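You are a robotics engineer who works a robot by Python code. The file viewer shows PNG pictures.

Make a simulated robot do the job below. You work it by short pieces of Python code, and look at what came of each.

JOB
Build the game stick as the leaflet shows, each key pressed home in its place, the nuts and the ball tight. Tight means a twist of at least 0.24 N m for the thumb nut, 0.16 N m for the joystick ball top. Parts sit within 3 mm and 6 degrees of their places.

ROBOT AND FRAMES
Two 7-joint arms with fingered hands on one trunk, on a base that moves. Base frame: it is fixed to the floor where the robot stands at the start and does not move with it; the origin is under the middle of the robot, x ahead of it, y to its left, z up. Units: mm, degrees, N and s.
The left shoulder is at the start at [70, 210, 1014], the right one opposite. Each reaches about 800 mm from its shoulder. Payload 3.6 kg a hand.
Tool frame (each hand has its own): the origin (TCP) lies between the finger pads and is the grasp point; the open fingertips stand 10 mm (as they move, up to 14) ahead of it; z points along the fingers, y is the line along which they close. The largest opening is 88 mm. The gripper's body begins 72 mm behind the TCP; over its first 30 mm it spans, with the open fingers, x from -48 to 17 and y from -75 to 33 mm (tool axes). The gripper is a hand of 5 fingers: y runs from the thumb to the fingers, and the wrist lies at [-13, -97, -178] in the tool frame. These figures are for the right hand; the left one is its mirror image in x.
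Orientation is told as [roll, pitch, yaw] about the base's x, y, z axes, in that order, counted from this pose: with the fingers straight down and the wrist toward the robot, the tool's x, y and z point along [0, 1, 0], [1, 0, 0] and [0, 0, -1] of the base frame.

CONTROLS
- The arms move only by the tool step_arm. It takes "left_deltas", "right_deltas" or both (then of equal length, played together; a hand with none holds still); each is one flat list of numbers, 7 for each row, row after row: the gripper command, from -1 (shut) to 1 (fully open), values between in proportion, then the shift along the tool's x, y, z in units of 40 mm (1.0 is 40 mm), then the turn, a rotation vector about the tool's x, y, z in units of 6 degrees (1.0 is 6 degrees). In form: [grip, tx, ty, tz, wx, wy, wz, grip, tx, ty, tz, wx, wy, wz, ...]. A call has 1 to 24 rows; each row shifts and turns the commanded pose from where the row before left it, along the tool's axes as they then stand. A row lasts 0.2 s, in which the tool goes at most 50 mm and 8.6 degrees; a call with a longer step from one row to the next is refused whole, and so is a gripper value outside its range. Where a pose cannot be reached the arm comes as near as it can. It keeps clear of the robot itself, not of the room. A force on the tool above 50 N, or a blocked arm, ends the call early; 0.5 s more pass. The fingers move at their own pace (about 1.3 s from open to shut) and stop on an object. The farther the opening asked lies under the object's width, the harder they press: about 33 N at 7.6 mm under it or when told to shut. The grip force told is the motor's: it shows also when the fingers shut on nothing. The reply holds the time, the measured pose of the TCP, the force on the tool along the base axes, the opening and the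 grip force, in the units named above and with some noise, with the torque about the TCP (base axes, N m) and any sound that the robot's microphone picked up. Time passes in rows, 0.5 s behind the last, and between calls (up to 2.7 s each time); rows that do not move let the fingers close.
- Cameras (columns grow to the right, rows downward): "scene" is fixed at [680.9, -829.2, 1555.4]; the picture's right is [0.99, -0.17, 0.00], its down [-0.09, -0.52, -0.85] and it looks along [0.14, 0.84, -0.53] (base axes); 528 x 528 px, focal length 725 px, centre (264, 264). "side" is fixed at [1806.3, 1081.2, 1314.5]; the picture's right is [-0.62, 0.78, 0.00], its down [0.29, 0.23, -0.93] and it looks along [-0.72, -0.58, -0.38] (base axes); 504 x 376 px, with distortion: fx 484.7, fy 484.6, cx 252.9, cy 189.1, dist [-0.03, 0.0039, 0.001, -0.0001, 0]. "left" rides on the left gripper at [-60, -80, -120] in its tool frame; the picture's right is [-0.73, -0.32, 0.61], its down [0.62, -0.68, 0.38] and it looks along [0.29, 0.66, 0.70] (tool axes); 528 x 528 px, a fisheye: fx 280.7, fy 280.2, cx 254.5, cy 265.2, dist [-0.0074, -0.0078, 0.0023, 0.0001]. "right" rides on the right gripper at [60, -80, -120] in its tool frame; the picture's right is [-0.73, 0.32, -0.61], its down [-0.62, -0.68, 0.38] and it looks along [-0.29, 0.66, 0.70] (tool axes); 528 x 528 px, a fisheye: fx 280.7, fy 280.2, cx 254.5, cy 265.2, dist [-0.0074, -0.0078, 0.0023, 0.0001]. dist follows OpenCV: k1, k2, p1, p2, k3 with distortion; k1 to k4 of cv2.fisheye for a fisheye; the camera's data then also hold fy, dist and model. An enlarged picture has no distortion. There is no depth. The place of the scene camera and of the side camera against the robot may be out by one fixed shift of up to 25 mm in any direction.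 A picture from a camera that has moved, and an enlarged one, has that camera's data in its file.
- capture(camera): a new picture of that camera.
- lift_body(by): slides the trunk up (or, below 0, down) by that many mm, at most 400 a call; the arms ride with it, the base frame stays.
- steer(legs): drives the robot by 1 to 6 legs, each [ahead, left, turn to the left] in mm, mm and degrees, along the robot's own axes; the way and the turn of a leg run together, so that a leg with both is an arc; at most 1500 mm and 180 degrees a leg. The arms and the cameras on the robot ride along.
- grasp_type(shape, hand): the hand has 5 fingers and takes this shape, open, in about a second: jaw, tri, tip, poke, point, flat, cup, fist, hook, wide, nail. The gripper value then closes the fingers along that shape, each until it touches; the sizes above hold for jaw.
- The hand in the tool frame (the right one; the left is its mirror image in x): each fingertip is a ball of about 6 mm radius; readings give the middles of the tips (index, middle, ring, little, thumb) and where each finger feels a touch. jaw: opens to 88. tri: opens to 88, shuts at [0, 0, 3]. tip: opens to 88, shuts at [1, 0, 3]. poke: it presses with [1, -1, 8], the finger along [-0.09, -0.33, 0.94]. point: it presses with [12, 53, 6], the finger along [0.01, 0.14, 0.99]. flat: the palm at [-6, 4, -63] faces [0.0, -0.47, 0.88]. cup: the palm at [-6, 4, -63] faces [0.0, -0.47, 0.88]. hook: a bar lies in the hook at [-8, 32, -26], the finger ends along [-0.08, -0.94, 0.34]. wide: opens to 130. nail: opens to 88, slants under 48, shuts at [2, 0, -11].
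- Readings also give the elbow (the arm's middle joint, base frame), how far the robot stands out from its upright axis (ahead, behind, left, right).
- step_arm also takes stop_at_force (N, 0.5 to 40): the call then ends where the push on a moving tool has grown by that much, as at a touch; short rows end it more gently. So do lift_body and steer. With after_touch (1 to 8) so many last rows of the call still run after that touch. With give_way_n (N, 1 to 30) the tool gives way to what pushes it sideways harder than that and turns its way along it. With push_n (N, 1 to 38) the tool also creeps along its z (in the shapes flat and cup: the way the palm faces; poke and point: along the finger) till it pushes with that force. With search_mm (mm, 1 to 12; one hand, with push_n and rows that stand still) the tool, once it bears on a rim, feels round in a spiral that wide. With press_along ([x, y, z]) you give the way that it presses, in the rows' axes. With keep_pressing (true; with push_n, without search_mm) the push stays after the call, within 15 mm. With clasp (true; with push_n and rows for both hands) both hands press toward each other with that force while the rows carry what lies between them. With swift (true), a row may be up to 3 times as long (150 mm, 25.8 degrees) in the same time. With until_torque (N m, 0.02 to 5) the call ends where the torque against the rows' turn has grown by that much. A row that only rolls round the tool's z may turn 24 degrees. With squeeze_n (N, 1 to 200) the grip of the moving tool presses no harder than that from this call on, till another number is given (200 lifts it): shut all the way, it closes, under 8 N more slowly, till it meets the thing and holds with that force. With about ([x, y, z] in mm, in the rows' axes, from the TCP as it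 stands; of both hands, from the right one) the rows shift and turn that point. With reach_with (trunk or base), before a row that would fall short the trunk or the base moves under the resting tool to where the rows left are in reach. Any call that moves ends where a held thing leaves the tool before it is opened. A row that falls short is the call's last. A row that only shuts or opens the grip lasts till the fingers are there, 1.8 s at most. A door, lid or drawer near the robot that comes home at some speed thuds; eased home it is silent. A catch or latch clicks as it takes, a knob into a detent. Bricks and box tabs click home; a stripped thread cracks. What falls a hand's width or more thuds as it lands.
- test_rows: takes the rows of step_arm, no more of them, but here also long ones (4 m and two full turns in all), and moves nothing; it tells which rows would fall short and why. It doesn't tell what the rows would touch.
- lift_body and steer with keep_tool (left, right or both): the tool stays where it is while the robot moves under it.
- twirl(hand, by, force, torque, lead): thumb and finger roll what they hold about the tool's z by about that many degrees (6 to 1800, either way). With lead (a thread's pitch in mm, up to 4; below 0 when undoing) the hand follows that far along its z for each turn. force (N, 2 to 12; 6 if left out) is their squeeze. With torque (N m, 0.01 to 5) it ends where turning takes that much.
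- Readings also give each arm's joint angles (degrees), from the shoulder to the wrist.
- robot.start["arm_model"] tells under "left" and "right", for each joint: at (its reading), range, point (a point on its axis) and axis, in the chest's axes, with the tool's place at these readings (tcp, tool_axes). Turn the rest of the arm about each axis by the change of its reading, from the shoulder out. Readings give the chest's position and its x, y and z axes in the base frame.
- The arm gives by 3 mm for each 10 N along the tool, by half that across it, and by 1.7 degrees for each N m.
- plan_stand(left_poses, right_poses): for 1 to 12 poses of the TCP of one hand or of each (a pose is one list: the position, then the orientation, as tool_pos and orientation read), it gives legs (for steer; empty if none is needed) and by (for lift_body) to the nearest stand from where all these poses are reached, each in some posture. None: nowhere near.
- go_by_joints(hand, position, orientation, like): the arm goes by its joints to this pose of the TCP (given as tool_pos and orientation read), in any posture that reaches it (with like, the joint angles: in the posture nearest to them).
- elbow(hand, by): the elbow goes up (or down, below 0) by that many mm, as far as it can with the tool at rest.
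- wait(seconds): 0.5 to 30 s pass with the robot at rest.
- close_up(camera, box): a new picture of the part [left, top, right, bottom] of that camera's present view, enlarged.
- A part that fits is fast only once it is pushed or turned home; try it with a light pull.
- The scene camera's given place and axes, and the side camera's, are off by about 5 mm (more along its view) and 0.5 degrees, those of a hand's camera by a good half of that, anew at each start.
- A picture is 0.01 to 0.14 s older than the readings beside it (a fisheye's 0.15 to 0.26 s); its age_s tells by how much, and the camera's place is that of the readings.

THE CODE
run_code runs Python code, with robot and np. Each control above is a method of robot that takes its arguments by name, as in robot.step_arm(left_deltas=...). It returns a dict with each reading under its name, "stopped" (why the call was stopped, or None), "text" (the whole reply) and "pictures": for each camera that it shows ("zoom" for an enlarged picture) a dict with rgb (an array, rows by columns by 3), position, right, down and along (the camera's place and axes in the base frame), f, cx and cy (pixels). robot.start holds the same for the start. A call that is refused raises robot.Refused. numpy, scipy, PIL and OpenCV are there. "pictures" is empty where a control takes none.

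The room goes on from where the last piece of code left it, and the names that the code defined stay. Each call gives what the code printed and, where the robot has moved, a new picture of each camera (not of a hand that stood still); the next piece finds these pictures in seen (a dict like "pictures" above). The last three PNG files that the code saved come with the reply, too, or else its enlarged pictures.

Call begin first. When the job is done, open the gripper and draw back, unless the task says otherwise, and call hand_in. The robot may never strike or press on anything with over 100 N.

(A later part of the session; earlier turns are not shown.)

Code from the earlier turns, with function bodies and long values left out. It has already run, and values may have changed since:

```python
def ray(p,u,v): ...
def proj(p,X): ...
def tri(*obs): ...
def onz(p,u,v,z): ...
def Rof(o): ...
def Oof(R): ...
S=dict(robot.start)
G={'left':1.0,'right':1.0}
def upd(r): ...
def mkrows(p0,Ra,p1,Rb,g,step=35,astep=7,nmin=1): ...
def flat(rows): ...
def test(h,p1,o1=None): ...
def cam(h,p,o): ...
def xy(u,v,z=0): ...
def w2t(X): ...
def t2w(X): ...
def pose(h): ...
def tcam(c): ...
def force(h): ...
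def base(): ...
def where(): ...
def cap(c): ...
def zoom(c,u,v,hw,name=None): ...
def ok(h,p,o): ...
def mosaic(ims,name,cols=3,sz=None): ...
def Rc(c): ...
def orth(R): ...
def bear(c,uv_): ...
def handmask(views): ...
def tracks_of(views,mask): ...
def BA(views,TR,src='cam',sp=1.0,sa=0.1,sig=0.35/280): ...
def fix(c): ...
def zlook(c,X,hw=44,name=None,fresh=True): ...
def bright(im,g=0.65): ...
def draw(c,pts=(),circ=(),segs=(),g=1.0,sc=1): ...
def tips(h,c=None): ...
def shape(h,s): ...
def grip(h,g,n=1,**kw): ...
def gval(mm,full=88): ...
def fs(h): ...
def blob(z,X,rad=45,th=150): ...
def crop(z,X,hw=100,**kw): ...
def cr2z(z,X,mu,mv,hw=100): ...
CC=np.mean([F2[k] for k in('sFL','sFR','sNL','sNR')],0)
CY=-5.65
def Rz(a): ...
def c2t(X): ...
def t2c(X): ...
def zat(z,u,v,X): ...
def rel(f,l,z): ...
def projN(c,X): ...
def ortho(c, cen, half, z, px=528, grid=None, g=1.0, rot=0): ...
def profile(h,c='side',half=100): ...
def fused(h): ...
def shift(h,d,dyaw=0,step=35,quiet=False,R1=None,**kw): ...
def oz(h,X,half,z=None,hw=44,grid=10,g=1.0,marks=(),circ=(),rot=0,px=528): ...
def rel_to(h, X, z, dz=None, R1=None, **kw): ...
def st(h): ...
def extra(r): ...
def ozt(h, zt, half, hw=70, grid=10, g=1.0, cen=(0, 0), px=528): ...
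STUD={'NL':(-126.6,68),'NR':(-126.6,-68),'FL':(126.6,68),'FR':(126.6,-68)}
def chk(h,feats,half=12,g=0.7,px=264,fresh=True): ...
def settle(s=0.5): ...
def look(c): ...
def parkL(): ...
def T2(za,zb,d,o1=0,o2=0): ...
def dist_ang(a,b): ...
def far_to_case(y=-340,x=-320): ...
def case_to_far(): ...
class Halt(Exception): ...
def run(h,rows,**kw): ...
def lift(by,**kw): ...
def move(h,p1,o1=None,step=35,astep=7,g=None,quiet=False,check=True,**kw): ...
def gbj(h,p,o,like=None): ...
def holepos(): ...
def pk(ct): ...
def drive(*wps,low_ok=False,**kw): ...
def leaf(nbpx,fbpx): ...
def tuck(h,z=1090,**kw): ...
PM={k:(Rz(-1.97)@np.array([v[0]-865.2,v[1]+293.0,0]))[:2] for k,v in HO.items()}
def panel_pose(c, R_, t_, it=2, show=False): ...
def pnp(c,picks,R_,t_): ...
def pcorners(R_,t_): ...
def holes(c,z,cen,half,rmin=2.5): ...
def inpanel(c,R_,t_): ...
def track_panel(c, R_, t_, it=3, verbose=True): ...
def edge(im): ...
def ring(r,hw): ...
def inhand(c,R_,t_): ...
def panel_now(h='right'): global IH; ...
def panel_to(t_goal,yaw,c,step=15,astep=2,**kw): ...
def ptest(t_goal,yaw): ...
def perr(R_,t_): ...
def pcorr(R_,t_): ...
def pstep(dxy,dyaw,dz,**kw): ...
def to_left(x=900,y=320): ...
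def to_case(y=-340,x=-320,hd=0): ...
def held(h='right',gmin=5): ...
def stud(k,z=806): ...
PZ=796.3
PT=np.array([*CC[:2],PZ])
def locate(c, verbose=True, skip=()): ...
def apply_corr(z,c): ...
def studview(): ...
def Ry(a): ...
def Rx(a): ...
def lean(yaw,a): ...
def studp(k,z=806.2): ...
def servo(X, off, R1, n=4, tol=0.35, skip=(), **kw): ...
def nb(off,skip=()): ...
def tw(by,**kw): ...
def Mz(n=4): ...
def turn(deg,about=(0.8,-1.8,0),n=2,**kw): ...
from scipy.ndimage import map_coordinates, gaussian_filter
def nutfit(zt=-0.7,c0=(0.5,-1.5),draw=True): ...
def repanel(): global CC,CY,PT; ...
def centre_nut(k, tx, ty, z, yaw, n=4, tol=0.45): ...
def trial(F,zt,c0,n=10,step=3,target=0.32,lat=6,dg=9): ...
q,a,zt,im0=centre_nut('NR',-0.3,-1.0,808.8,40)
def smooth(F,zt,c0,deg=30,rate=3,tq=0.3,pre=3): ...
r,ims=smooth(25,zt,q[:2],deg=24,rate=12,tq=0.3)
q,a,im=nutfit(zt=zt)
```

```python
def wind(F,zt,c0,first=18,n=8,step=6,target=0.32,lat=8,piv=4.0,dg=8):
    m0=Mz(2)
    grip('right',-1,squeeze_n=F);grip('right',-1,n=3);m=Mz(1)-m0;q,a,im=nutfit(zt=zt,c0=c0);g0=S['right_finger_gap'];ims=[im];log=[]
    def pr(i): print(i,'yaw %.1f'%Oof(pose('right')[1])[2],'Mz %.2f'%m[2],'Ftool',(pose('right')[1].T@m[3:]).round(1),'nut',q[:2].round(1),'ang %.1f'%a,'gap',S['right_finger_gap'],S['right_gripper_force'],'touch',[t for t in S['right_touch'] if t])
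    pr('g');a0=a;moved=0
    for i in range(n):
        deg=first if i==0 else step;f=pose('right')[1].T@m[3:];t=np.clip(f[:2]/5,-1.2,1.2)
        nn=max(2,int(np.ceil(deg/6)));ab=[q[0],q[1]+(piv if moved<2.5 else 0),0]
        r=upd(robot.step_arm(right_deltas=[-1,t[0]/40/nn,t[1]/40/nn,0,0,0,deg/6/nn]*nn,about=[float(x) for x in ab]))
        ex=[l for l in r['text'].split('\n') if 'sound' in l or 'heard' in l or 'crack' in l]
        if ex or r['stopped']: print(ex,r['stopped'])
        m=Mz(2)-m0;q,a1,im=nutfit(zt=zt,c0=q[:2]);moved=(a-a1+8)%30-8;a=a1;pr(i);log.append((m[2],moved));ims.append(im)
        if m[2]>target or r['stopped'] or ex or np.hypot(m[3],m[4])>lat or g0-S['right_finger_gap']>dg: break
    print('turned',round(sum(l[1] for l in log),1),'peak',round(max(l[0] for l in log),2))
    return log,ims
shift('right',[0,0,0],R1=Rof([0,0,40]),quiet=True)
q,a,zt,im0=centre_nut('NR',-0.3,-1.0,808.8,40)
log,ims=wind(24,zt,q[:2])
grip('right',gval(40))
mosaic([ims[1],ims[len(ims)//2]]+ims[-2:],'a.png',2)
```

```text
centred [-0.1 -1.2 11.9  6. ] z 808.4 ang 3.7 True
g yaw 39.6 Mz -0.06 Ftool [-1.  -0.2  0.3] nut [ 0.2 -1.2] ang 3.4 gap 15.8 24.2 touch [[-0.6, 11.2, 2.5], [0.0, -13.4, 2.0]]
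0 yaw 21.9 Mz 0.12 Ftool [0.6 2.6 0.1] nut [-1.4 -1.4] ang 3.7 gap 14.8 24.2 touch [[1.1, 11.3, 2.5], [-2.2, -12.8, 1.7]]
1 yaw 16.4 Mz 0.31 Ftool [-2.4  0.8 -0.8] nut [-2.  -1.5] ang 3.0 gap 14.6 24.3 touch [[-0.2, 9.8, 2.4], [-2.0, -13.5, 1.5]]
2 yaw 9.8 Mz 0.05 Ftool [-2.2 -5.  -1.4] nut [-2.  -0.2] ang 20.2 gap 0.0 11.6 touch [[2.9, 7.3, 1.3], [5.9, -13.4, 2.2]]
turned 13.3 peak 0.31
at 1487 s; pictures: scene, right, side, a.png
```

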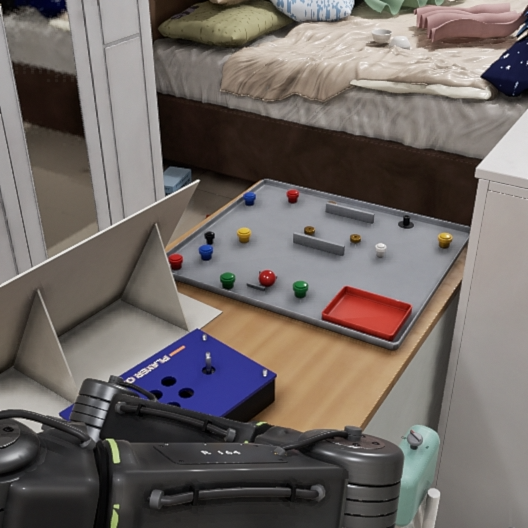

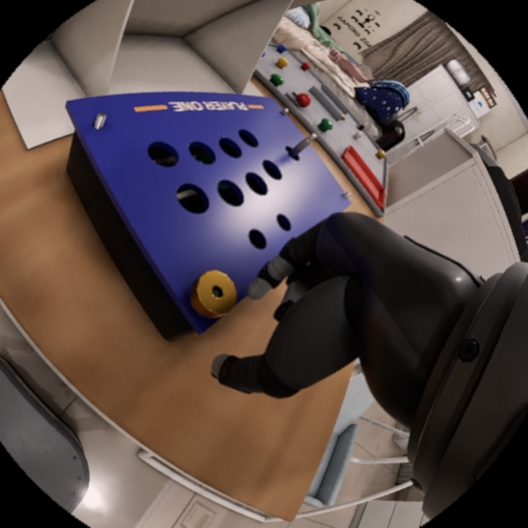

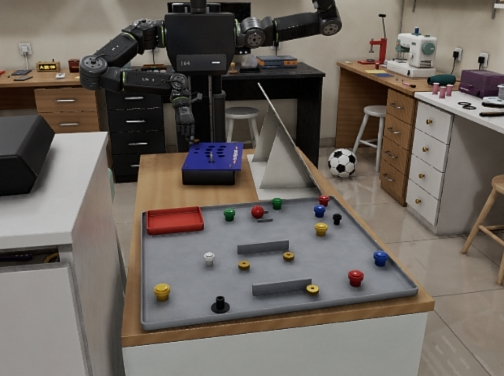

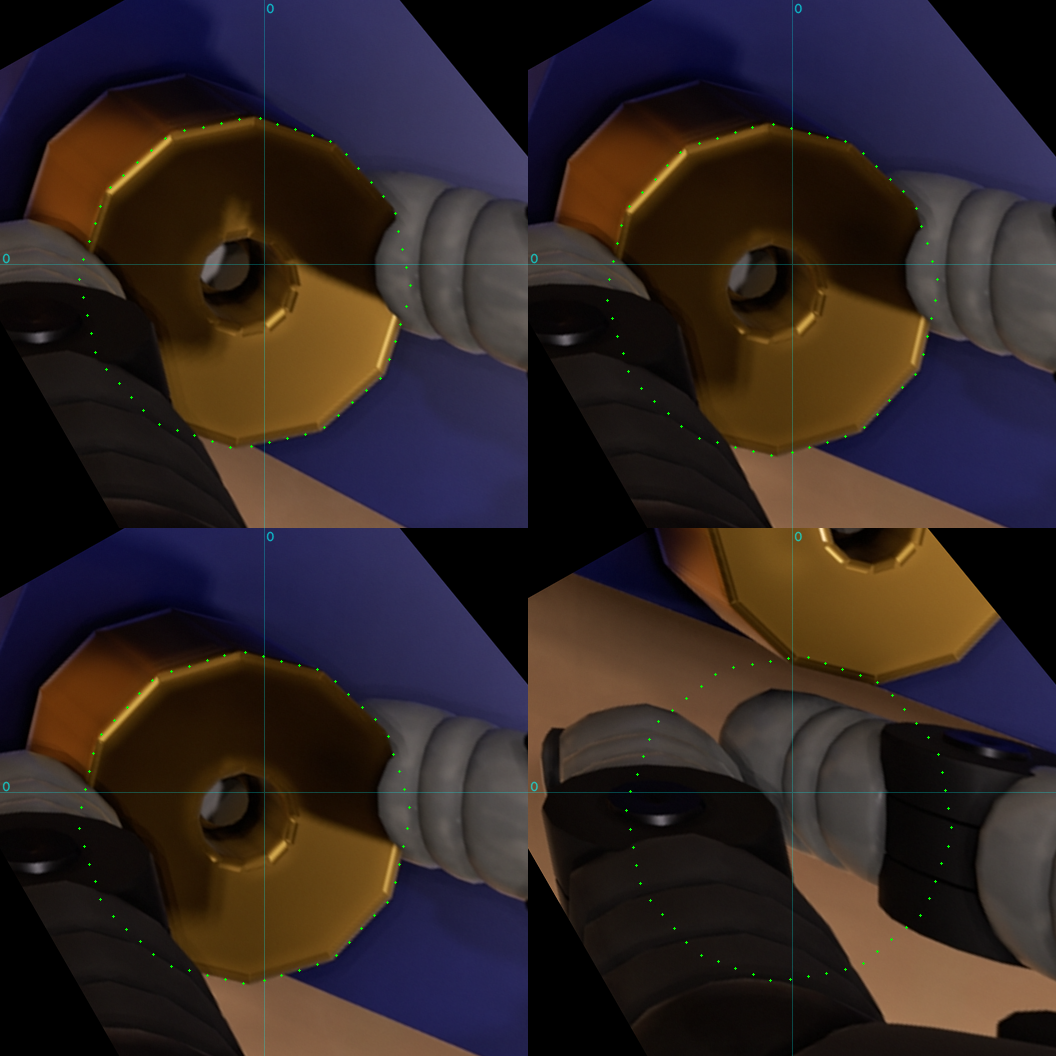

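```python
shift('right',[0,0,45],quiet=True,stop_at_force=4)
c=look('right')
im=ortho(c,(200,-340),190,PZ,px=900,grid=20)
mosaic([im],'a.png',1)
```

```text
at 1490 s; pictures: scene, right, side, a.png
```

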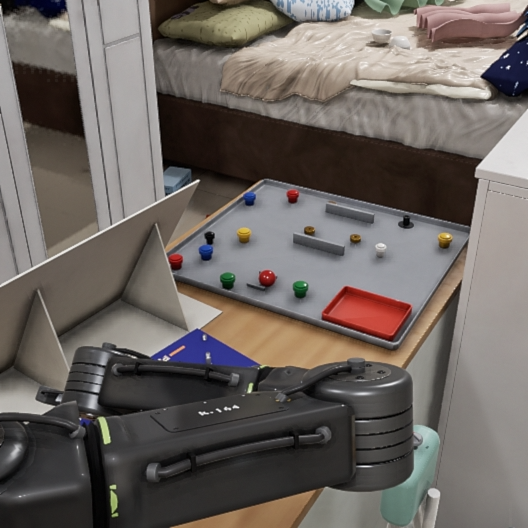

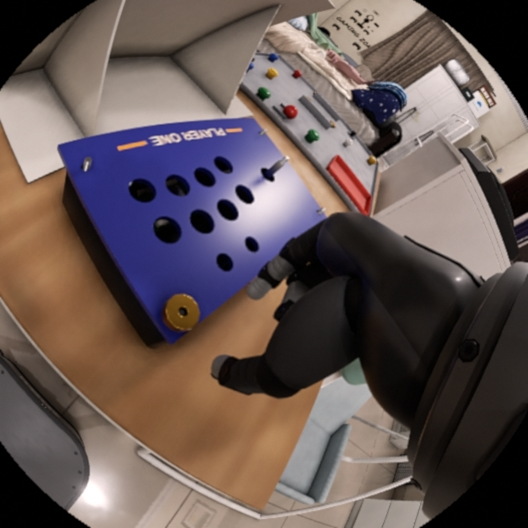

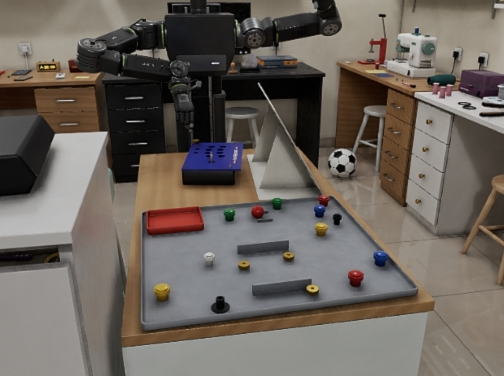

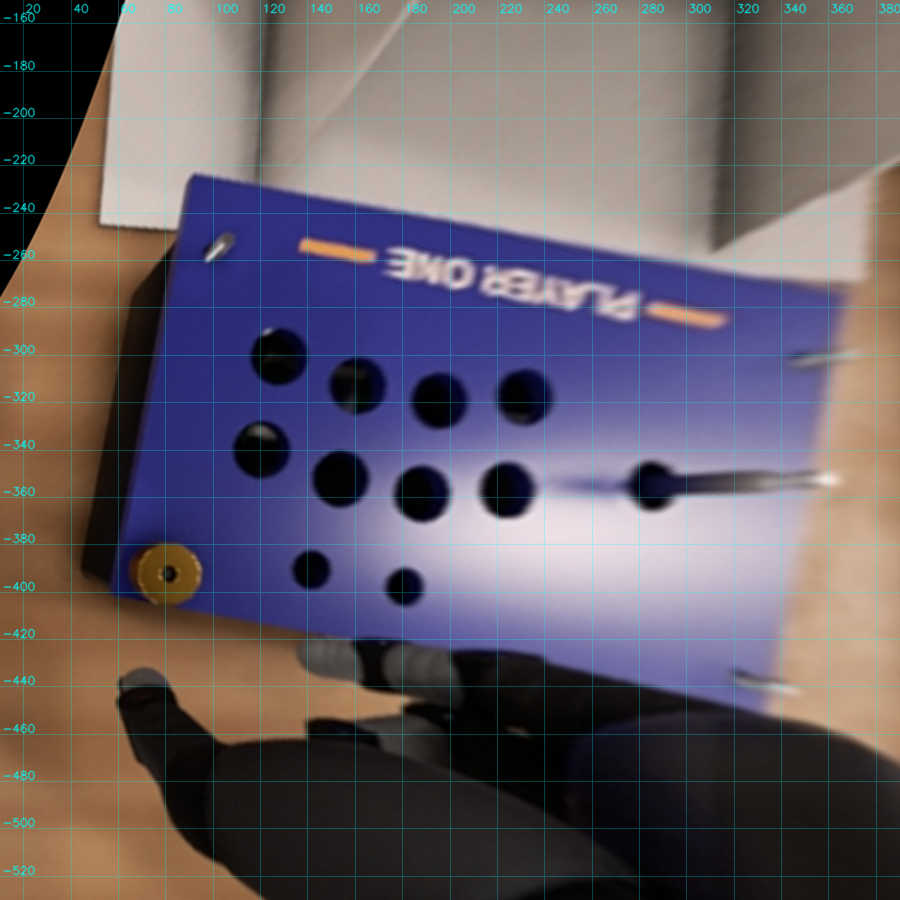

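```python
def setpanel(obs):
    global CC,CY,PT
    A=np.array([PM[k][:2] for k in obs],float);B=np.array(list(obs.values()),float)
    a=A-A.mean(0);b=B-B.mean(0);CY=np.degrees(np.arctan2((a[:,0]*b[:,1]-a[:,1]*b[:,0]).sum(),(a*b).sum()))
    t=B.mean(0)-Rz(CY)[:2,:2]@A.mean(0);CC=np.r_[t,0];PT=np.r_[t,PZ];print(CC,CY)
setpanel({'F4':(127.5,-300.5),'F1':(231.5,-318),'B4':(120.5,-340),'S1':(181,-398),'J':(285.5,-355)})
repanel();print(CC,CY);c=locate(look('right'))
for k in STUD: print(k,studp(k).round(1))
```

```text
[ 210.86 -346.59    0.  ] -10.416872003596238
panel moved [0.5 0. ] yaw -0.09 tilt [ 0.1 -0.3] z 795.9
[ 211.38 -346.54    0.  ] -10.511584617808992
locate [-0.38 -0.06  0.64 -0.08  0.03  0.07] 6 med 0.05
NL [ 100.1 -257.1  806.2]
NR [  75.  -391.3  806.2]
FL [ 348.8 -304.   806.2]
FR [ 323.7 -438.2  806.2]
at 1490 s; pictures: none, as the robot has not moved
```

```python
shape('right','tri');grip('right',gval(42),squeeze_n=14)
move('right',studp('NR',825),[0,0,25],quiet=True)
servo(studp('NR',809),np.array([0,1.0,0]),[0,0,25],tol=0.9,n=3,stop_at_force=3)
q,a,zt,im0=centre_nut('NR',0,1.0,808.8,25,n=2,tol=0.7)
grip('right',-1,squeeze_n=14);grip('right',-1,n=3);st('right')
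shift('right',[0,-38,0],dyaw=7,step=3,stop_at_force=15)
grip('right',gval(42));shift('right',[0,0,45],quiet=True,stop_at_force=4)
c=look('right')
im=ortho(c,(200,-340),190,PZ,px=900,grid=20)
mosaic([im],'a.png',1)
```

```text
tri [[7.6, 48.2, 2.8], [-9.1, 44.1, 3.4], [-20.8, -5.7, -46.3], [-30.6, -7.5, -52.1], [-0.6, -49.6, 0.9]] 77.4
err [ -0.33  -1.57 -16.08] ori [-0.2 -0.  24.6]
err [-0.24 -1.11 -0.68] ori [-0.4  0.2 25.1]
err [-0.85  0.35  0.4 ] ori [ 0.2 -0.2 25. ]
end [1.22 1.16 0.58]
centred [-0.3  0.9 12.2 -1.3] z 808.5 ang 26.3 True
right pos [  75.7 -392.5  809. ] ori [ 0.1  0.4 25.1] F [1.6 0.  0. ] M [ 0.03 -0.02 -0.01] gap 15.8 gf 12.3 
right pos [  75.5 -428.7  809.4] ori [ 0.2  0.2 32.2] F [ 2.4  8.3 -1.2] M [ 0.06 -0.01 -0.03] gap 14.6 gf 14.2
at 1512 s; pictures: scene, right, side, a.png
```

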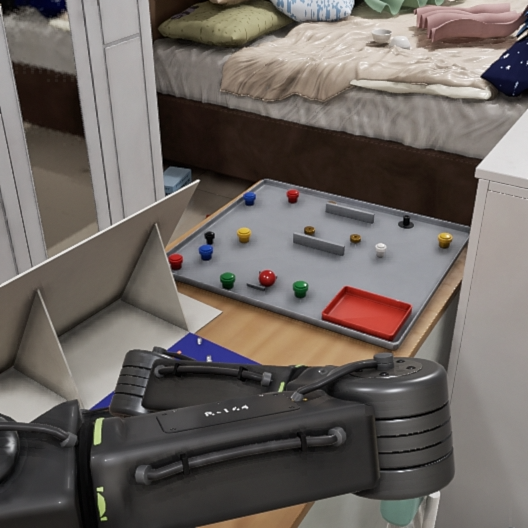

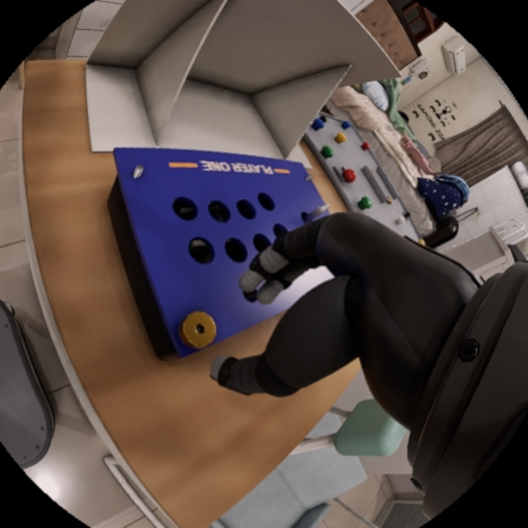

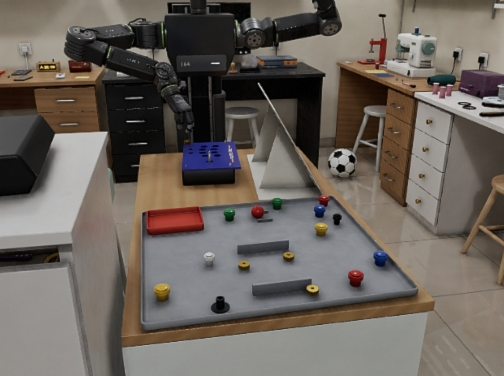

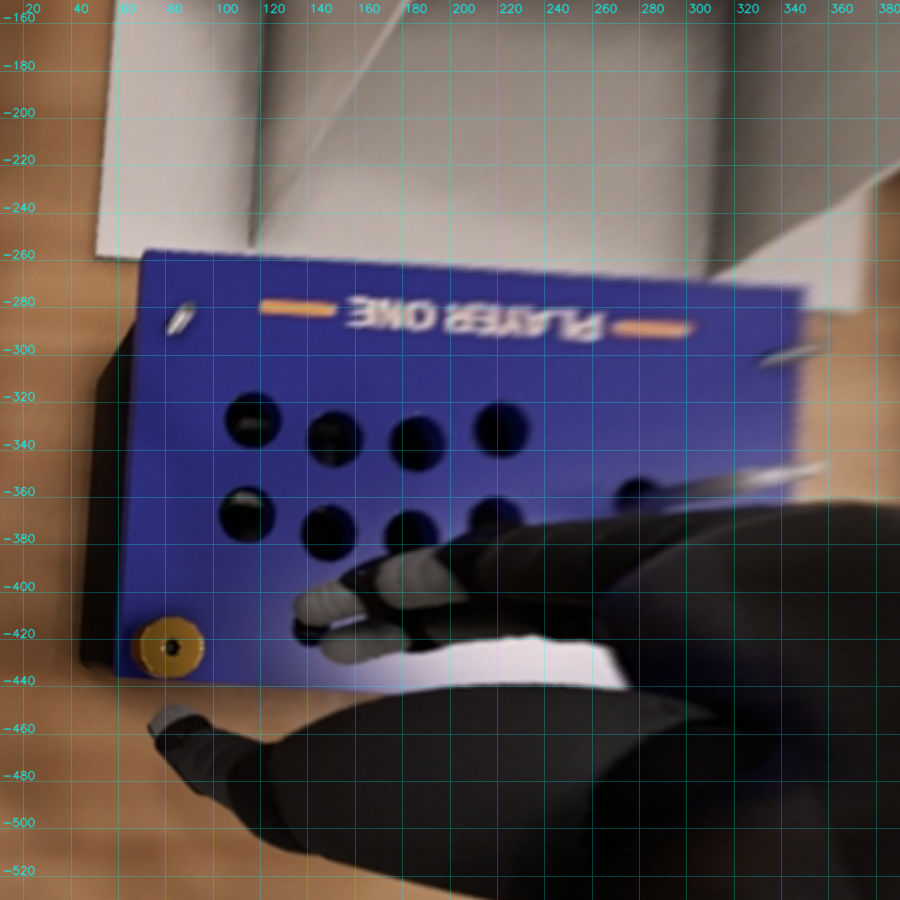

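```python
setpanel({'F4':(116.5,-327.5),'F1':(221.5,-331.5),'B4':(114.5,-367.5),'F2':(186,-337.5)})
repanel();print(CC,CY)
move('right',studp('NR',818),[0,0,35],quiet=True)
servo(studp('NR',809),np.array([-0.5,1.0,0]),[0,0,35],tol=0.9,n=2,stop_at_force=3)
q,a,im=nutfit(c0=(-0.5,1));print(a,(a-CY)%30)
yaw=a+30+3
shift('right',[0,0,0],R1=Rof([0,0,yaw]),quiet=True)
q,a,zt,im0=centre_nut('NR',-0.5,1.0,808.7,yaw)
def wind3(F,zt,c0,first=6,n=8,step=3,target=0.32,lat=7,dg=6,maxrel=18,ns=3):
    m0=Mz(4)
    grip('right',-1,squeeze_n=F);grip('right',-1,n=3);m=Mz(1)-m0;q,a,im=nutfit(zt=zt,c0=c0);g0=S['right_finger_gap'];ims=[im];log=[]
    def pr(i): print(i,'yaw %.1f'%Oof(pose('right')[1])[2],'Mz %.2f'%m[2],'Ftool',(pose('right')[1].T@m[3:]).round(1),'nut',q[:2].round(1),'ang %.1f'%a,'gap',S['right_finger_gap'],S['right_gripper_force'],'touch',[t for t in S['right_touch'] if t])
    pr('g');relw=0
    for i in range(n):
        deg=first if i==0 else step;f=pose('right')[1].T@m[3:];t=np.clip(f[:2]/8,-0.8,0.8)
        nn=2;ab=[q[0],q[1],0]
        r=upd(robot.step_arm(right_deltas=[-1,t[0]/40/nn,t[1]/40/nn,0,0,0,deg/6/nn]*nn,about=[float(x) for x in ab]))
        ex=[l for l in r['text'].split('\n') if 'sound' in l or 'heard' in l or 'crack' in l]
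        if ex or r['stopped']: print(ex,r['stopped'])
        m=Mz(ns)-m0;q,a1,im=nutfit(zt=zt,c0=q[:2]);moved=(a-a1+8)%30-8;a=a1;pr(i);log.append((m[2],moved));ims.append(im);relw+=deg-moved
        if m[2]>target or r['stopped'] or ex or np.hypot(m[3],m[4])>lat or g0-S['right_finger_gap']>dg or relw>maxrel: break
    print('turned',round(sum(l[1] for l in log),1),'peak',round(max(l[0] for l in log),2),'m0',m0.round(2))
    return log,ims
log,ims=wind3(30,zt,q[:2],maxrel=20)
grip('right',gval(42))
mosaic([ims[0],ims[len(ims)//2]]+ims[-2:],'a.png',2)
```

```text
[ 204.85 -362.74    0.  ] -3.200763131992319
panel moved [-0.2 -0.1] yaw -0.22 tilt [ 0.5 -0.2] z 794.9
[ 204.69 -362.8     0.  ] -3.415930629705135
err [-0.83  0.4  -8.78] ori [-0.3  0.  35.1]
err [ 1.27  0.69 -0.69] ori [-0.3 -0.  35.1]
end [ 0.67  0.16 -0.09]
3.073516278139337 6.4894469078444725
centred [-1.   1.6 11.9  2.9] z 809.4 ang 3.3 True
g yaw 36.3 Mz 0.12 Ftool [ 4.1 -1.4 -0. ] nut [-4.5  1.8] ang 29.8 gap 11.7 30.1 touch [[5.5, 10.3, 3.1], [-7.8, 12.6, 3.9], [-1.0, -10.9, 1.9]]
0 yaw 30.3 Mz 0.14 Ftool [ 2.6  0.2 -0. ] nut [-4.3  0.9] ang 1.7 gap 12.2 29.5 touch [[3.8, 9.7, 2.7], [-7.6, 11.4, 4.3], [-2.3, -12.0, 1.6]]
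1 yaw 27.7 Mz 0.24 Ftool [3.3 2.6 0.3] nut [-4.4  0.9] ang 2.2 gap 12.3 30.0 touch [[4.6, 10.2, 2.8], [-7.7, 12.5, 3.5], [-2.1, -11.5, 2.5]]
2 yaw 24.4 Mz 0.29 Ftool [ 2.6  0.7 -0. ] nut [-4.9 -0.2] ang 19.2 gap 11.6 29.9 touch [[6.0, 6.5, -0.5], [-7.0, 6.7, 2.3]]
[] stopped in row 1 (right hand): the held thing left the tool; the commanded pose is now the measured one
3 yaw 23.8 Mz 0.02 Ftool [1.2 5.7 1.5] nut [-4.8  2.2] ang 23.8 gap 4.6 29.7 touch [[-6.0, -1.1, 4.6]]
turned 5.9 peak 0.29 m0 [-0.02 -0.    0.01  0.03  0.05  0.04]
at 1540 s; pictures: scene, right, side, a.png
```

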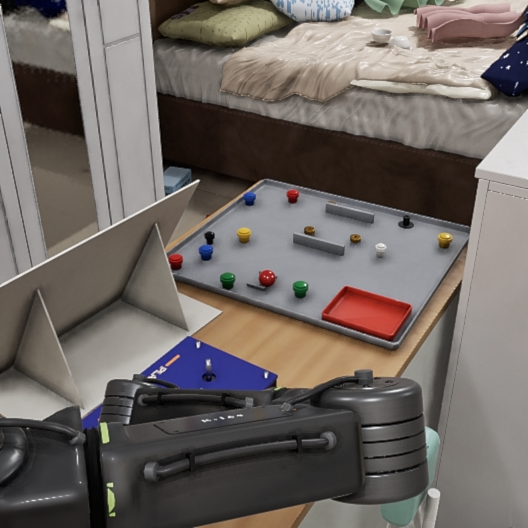

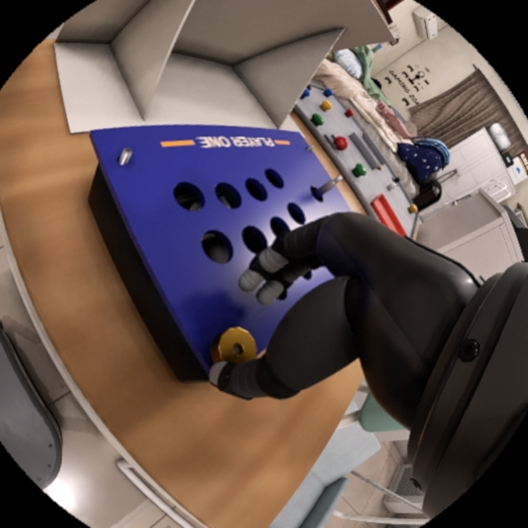

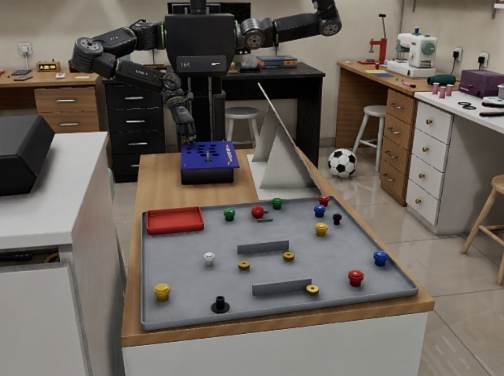

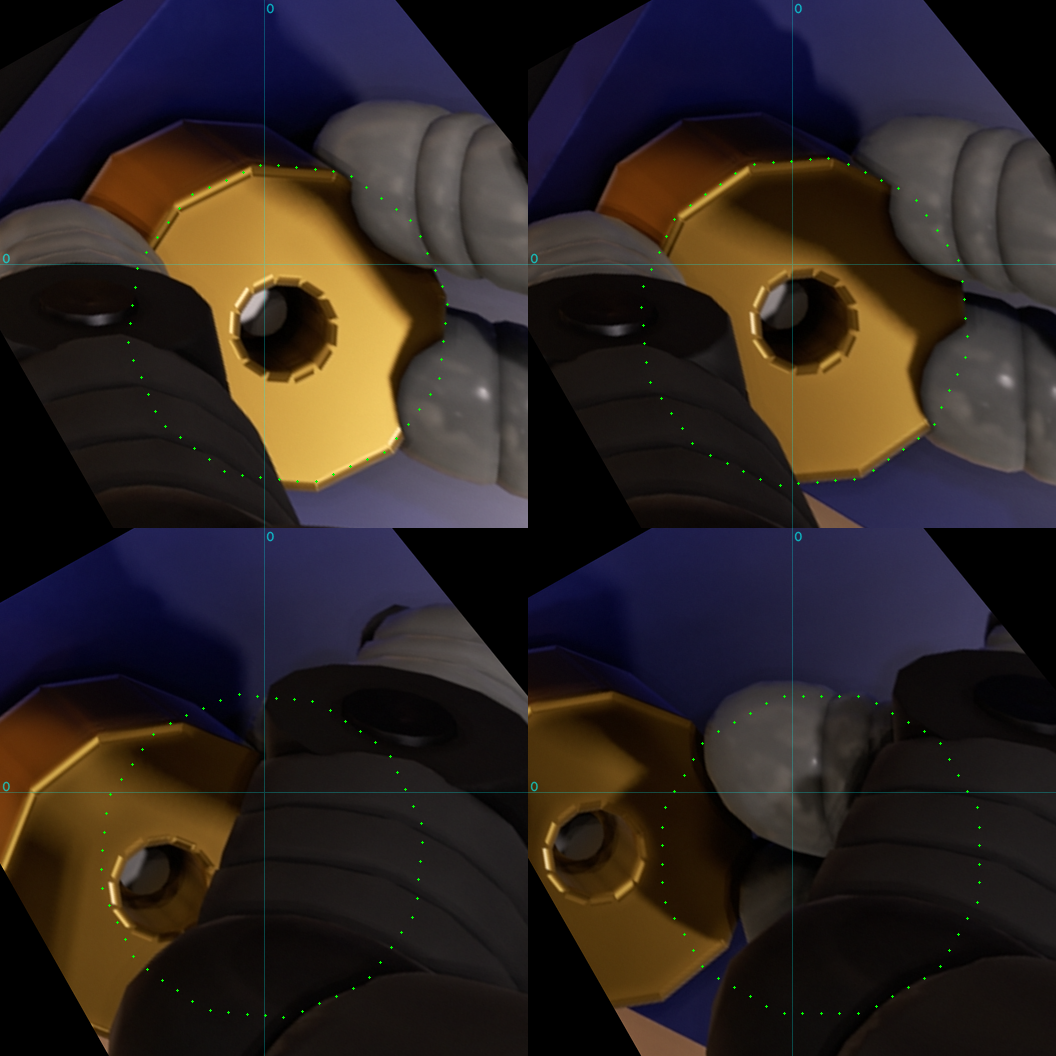

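```python
shift('right',[0,0,50],quiet=True,stop_at_force=4)
def findpanel(show=True):
    # coarse search for the panel's pose on the plane, then the fine fit
    global CC,CY,PT
    c=look('right');best=None
    im=ortho(c,(CC[0],CC[1]),200,PZ,px=400);g=im.astype(float);blue=g[...,2]-0.5*(g[...,0]+g[...,1]);dark=gaussian_filter(np.clip(blue,0,40),1.0)
    H=np.array([PM[k][:2] for k in PM if k[0] in 'FB'],float);ang=np.linspace(0,6.283,12,endpoint=False);U=np.c_[np.cos(ang),np.sin(ang)]
    inn=(H[:,None]+7*U).reshape(-1,2);out=(H[:,None]+16*U).reshape(-1,2)
    for dy in np.arange(-10,10.1,1):
        R=Rz(CY+dy)[:2,:2];a=inn@R.T;b=out@R.T
        for tx in range(-30,31,2):
            for ty in range(-30,31,2):
                s=dark[(199.5-b[:,1]-ty).round().astype(int),(199.5+b[:,0]+tx).round().astype(int)].mean()-dark[(199.5-a[:,1]-ty).round().astype(int),(199.5+a[:,0]+tx).round().astype(int)].mean()
                if best is None or s>best[0]: best=(s,dy,tx,ty)
    print('coarse',best);CY+=best[1];CC=CC+[best[2],best[3],0];PT=np.r_[CC[:2],PZ];repanel();print(CC.round(1),round(CY,2))
    return c
c=findpanel();c=locate(look('right'))
mosaic([ortho(c,(200,-340),190,PZ,px=700,grid=20)],'a.png',1)
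```

```text
coarse (np.float64(23.889076266497682), np.float64(2.0), -8, -4)
panel moved [ 1.6 -1.2] yaw -1.12 tilt [ 0.5 -0.1] z 796.3
[ 198.3 -368.     0. ] -2.54
locate [ 0.26  0.08  0.02 -0.14  0.08  0.07] 8 med 0.05
at 1543 s; pictures: scene, right, side, a.png
```

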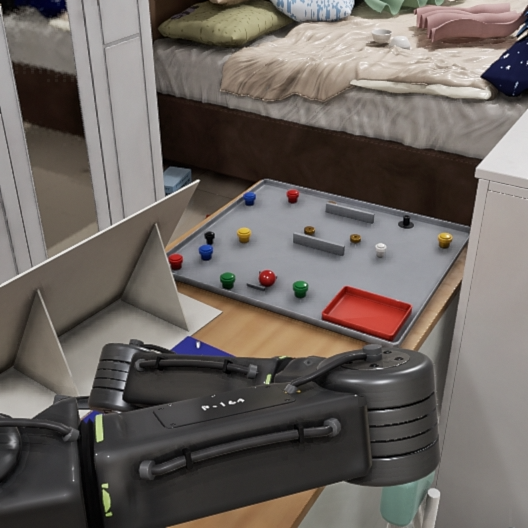

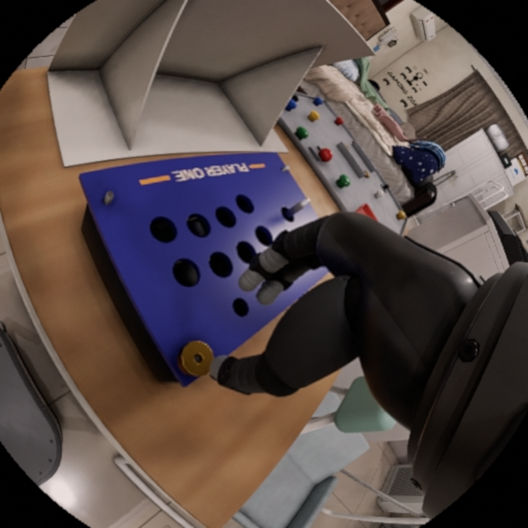

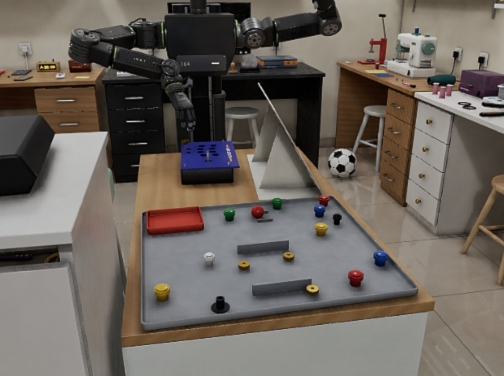

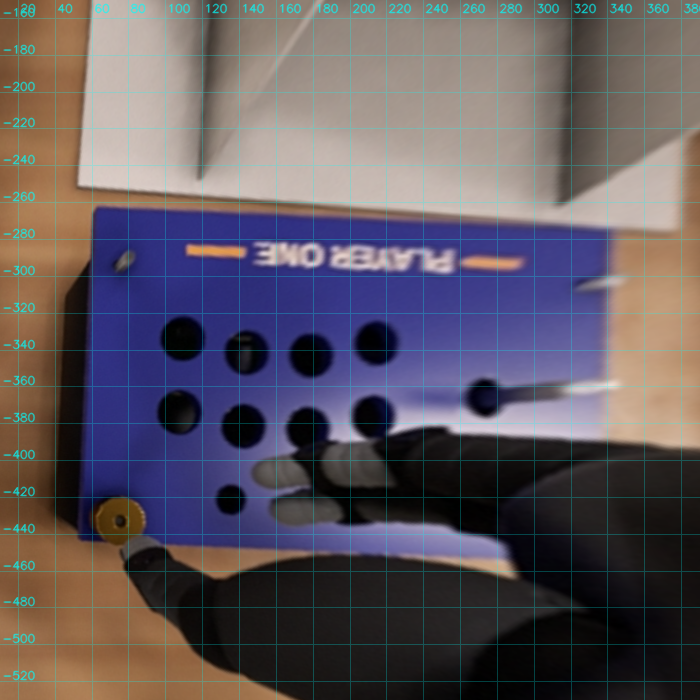

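```python
shift('right',[0,0,60],quiet=True);shape('right','tip');grip('right',gval(38),squeeze_n=6)
tuck('right');print(S['right_joint angles']);st('left')
to_left(x=950,y=320);where()
print(test('right',[836.5,-242,830],[0,0,-90])[:100])
move('right',[836.5,-242,810],[0,0,-90])
zz,im=oz('right',np.array([836.5,-242,758.3]),30,hw=40,grid=5);print(zz['tool'][0],S['right_joint angles'])
mosaic([im,look('right')['rgb']],'a.png',2)
```

```text
tip [[0.9, 46.6, 3.1], [-6.8, -1.9, -37.8], [-20.4, -6.4, -46.0], [-30.8, -6.1, -52.0], [0.0, -50.5, 1.1]] 84.1
right pos [ 149.4 -534.5 1091.6] ori [ 0.4  0.3 -0.7] F [-0.6  0.  -0.2] M [-0.01  0.03 -0.04] gap 37.8 gf 0.0 
[135.5, 56.0, -116.3, 125.6, 82.8, -71.5, 70.0]
left pos [ 158.2   21.9 1290.9] ori [ -0.1 -40.2   9.6] F [-0.8  0.4 -0.3] M [0.04 0.   0.01] gap 85.6 gf 0.0 
base [781. 414.] heading -89.3 chest z 1143.5 stop None
base [953. 312.] heading -89.6 chest z 1144.3 stop None
base [953. 312.] heading -89.6 chest z 1144.3 stop None
every row is in reach
right fingertips at the last pose, as now bent (base frame): [[1044.0, 537.0, 
right pos [ 839.3 -240.5  813.4] ori [ -0.2   0.1 -90. ] F [0.4 0.2 0.8] M [ 0.06  0.04 -0.03] gap 37.8 gf 0.1 
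[ 840.18 -241.43  812.57] [93.9, 30.5, -124.8, 100.1, 41.8, -52.4, 96.7]
at 1570 s; pictures: scene, right, left, side, a.png
```

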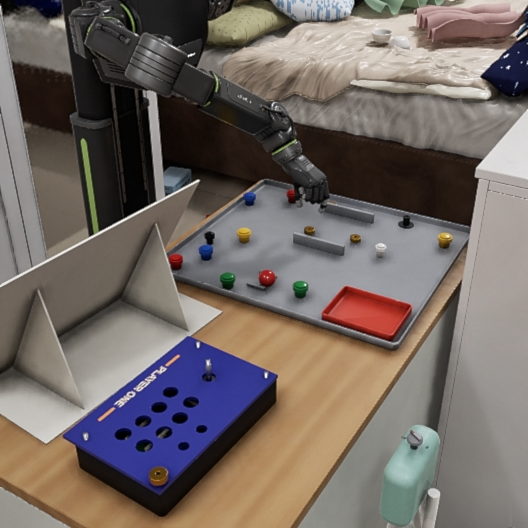

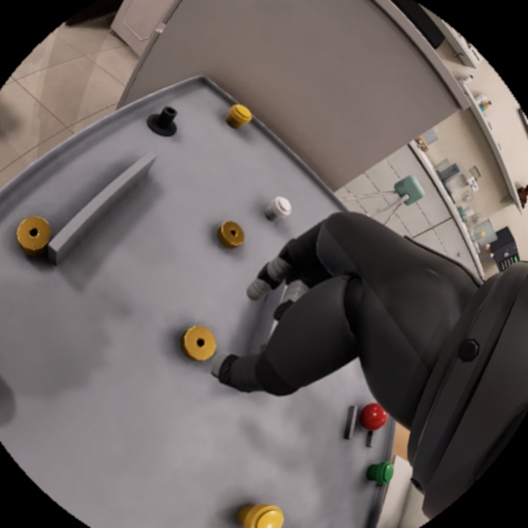

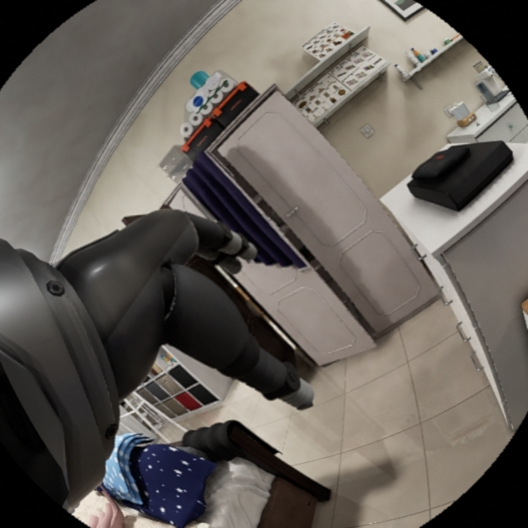

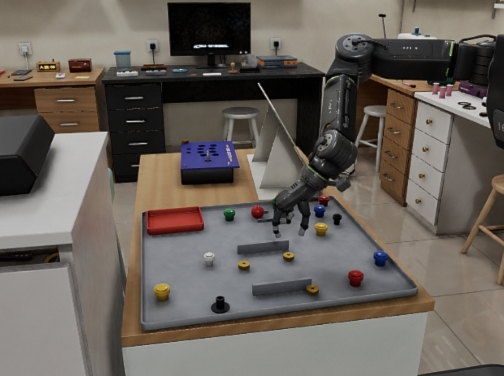

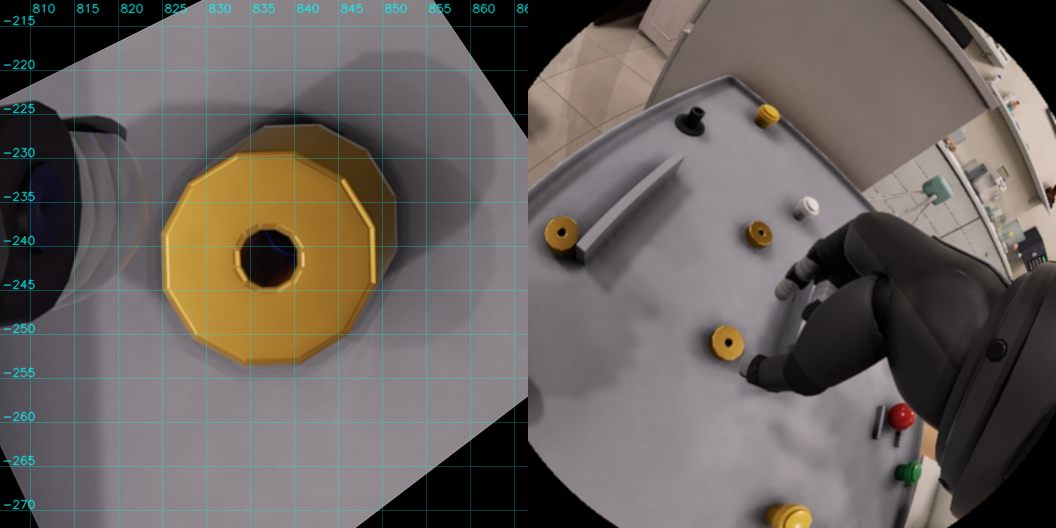

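```python
def picknut(X,zz,yaw,ztop=758.3):
    rel_to('right',[X[0],X[1],ztop+11],zz,R1=[0,0,yaw],quiet=True)
    for i in range(3):
        p,R=look('right')['tool'];q,a,im=nutfit(zt=p[2]-ztop,c0=(0,-0.5));d=R@np.array([q[0]-0.1,q[1]+1.0,0]);dy=(a-Oof(R)[2]+15)%30-15
        print('above',q.round(1),round(dy,1))
        if np.hypot(*d[:2])<0.6 and abs(dy)<3: break
        shift('right',d,dyaw=dy,quiet=True)
    r=shift('right',[0,0,-17],step=2,stop_at_force=2.5,quiet=True);z0=look('right')['tool'][0];print('touch',z0.round(1),bool(r['stopped']),S['right_touch'])
    shift('right',[0,0,2.2],quiet=True);z1=look('right')['tool'][0]
    grip('right',-1,squeeze_n=6);grip('right',-1,n=3);z2=look('right')['tool'][0]
    shift('right',[0,0,35],step=8);print(S['right_touch'])
    zt=z2[2]-ztop;q,a,im=nutfit(zt=zt,c0=(0.3,-1.5));print('zt',zt.round(1),'in hand',q.round(2))
    return zt,q,im
zt,q,im=picknut([837.1,-241.3],zz,-89)
b=zlook('side',pose('right')[0],14)
mosaic([im,b['rgb']],'a.png',2)
```

```text
above [ 0.5  1.  12.2 28.9] 1.1
above [-0.2 -1.7 11.9 29.6] 0.4
above [ 0.8 -0.2 12.   0.7] -0.7
touch [ 836.4 -244.5  755.3] True [None, None, None, None, [-2.5, -25.0, 4.0]]
right pos [ 836.4 -243.2  791.4] ori [  0.3  -0.1 -87.9] F [0.1 0.3 0. ] M [-0.03  0.   -0.01] gap 19.4 gf 6.0 
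[[0.0, 12.8, 3.4], None, None, None, [0.2, -13.2, 1.8]]
zt -1.4 in hand [-0.    0.35 12.07 28.96]
at 1583 s; pictures: scene, right, side, a.png
```

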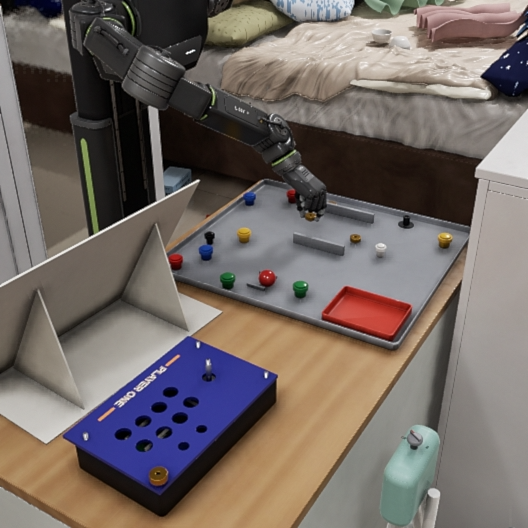

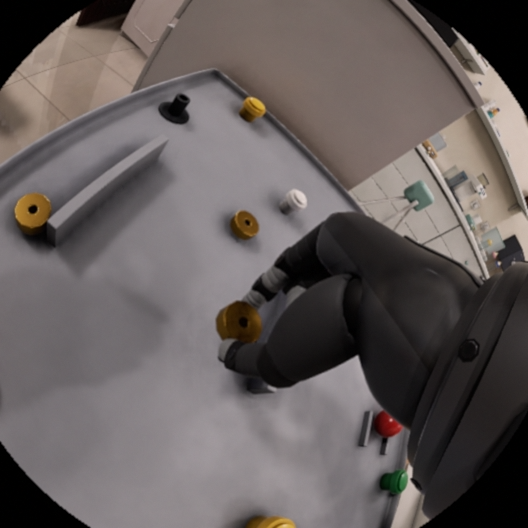

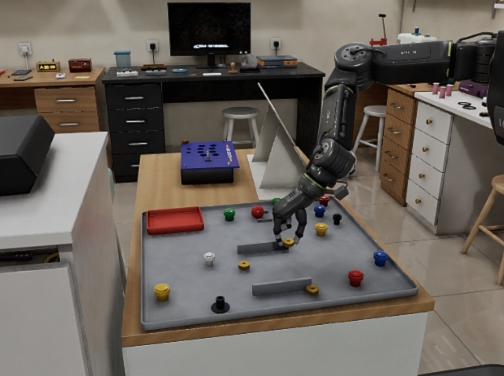

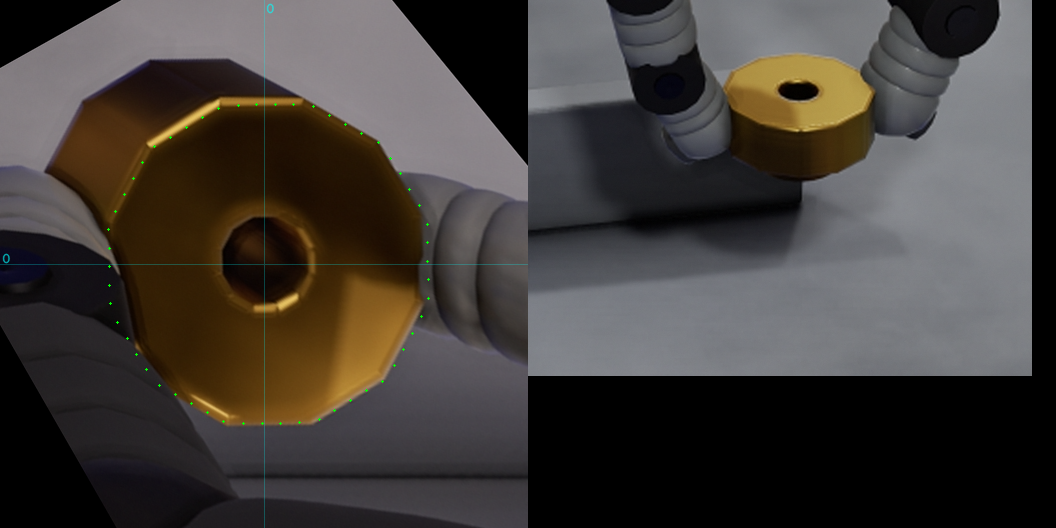

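```python
shift('right',[0,0,80],quiet=True);tuck('right',quiet=True)
to_case(y=-330,x=-310);where();print(S['right_touch'],S['right_joint angles'])
for k in ('FR','FL','NL'):
    for yw in (10,40): print(k,yw,test('right',studp(k,835),[0,0,yw])[:140].replace('\n',' '))
q,a,im=nutfit(zt=zt,c0=(0.2,0));print(q.round(2))
mosaic([im],'a.png',1)
```

```text
Traceback (most recent call last):
  File "code167", line 1, in <module>
    shift('right',[0,0,80],quiet=True);tuck('right',quiet=True)
                                       ~~~~^^^^^^^^^^^^^^^^^^^^
  File "code94", line 7, in tuck
    if p[2]<z-60: move(h,[p[0],p[1],min(z,p[2]+120)],quiet=True,**kw)
                  ~~~~^^^^^^^^^^^^^^^^^^^^^^^^^^^^^^^^^^^^^^^^^^^^^^^
TypeError: move() got multiple values for keyword argument 'quiet'
at 1584 s; pictures: scene, right, side
```

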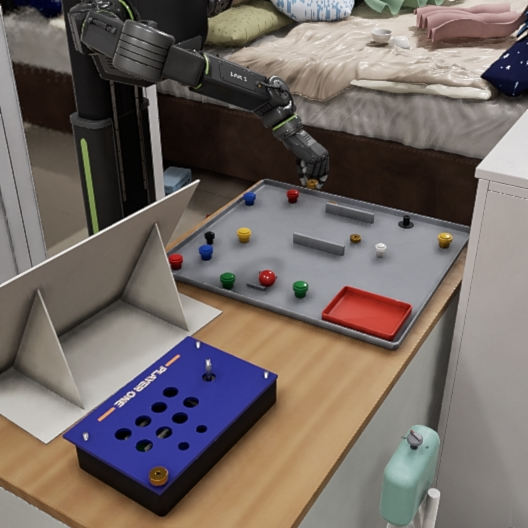

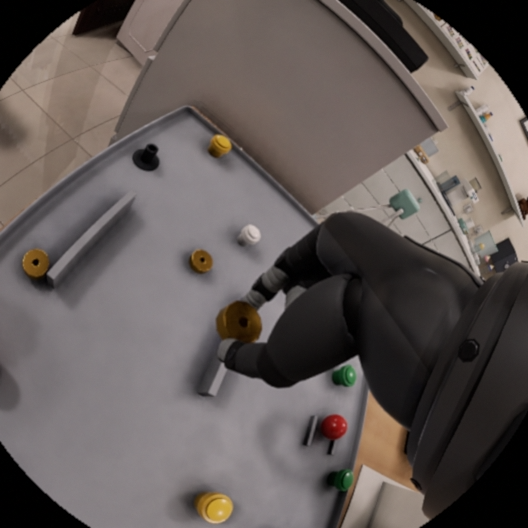

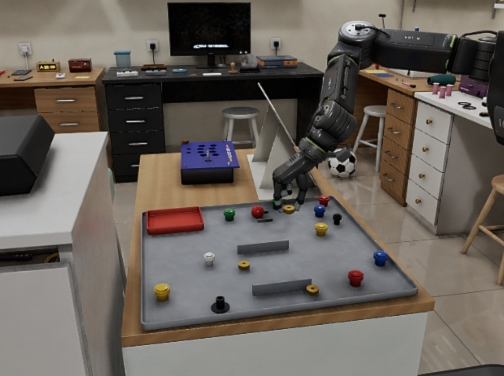

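```python
tuck('right')
to_case(y=-330,x=-310);where();print(S['right_touch'],S['right_joint angles'])
for k in ('FR','FL','NL'):
    for yw in (10,40): print(k,yw,test('right',studp(k,835),[0,0,yw])[:140].replace('\n',' '))
q,a,im=nutfit(zt=zt,c0=(0.2,0));print(q.round(2))
mosaic([im],'a.png',1)
```

```text
right pos [ 767.1 -159.1 1088.1] ori [  0.1   0.  -89.8] F [ 0.8  0.3 -0.3] M [-0.02 -0.01 -0.02] gap 19.3 gf 5.7 
base [-448.  397.] heading -88.6 chest z 1157.6 stop None
base [-463. -340.] heading 1.4 chest z 1157.3 stop None
base [-309. -335.] heading -0.3 chest z 1155.8 stop None
base [-309. -335.] heading -0.3 chest z 1155.8 stop None
[[0.7, 10.7, 2.3], None, None, None, [-0.4, -12.3, 2.2]] [130.5, 56.0, -114.1, 125.1, 79.1, -71.5, 70.5]
FR 10 every row is in reach right fingertips at the last pose, as now bent (base frame): [[844.0, 46.0, 831.0], [842.0, 28.0, 883.0], [852.0, 19.0
FR 40 every row is in reach right fingertips at the last pose, as now bent (base frame): [[837.0, 48.0, 831.0], [844.0, 32.0, 883.0], [858.0, 29.0
FL 10 every row is in reach right fingertips at the last pose, as now bent (base frame): [[746.0, 140.0, 831.0], [743.0, 123.0, 883.0], [754.0, 11
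FL 40 every row is in reach right fingertips at the last pose, as now bent (base frame): [[739.0, 142.0, 831.0], [745.0, 126.0, 883.0], [759.0, 12
NL 10 every row is in reach right fingertips at the last pose, as now bent (base frame): [[570.0, -42.0, 831.0], [568.0, -59.0, 883.0], [579.0, -6
NL 40 every row is in reach right fingertips at the last pose, as now bent (base frame): [[563.0, -40.0, 831.0], [570.0, -56.0, 883.0], [584.0, -5
[-0.56 -0.34 12.11 29.19]
at 1606 s; pictures: scene, right, left, side, a.png
```

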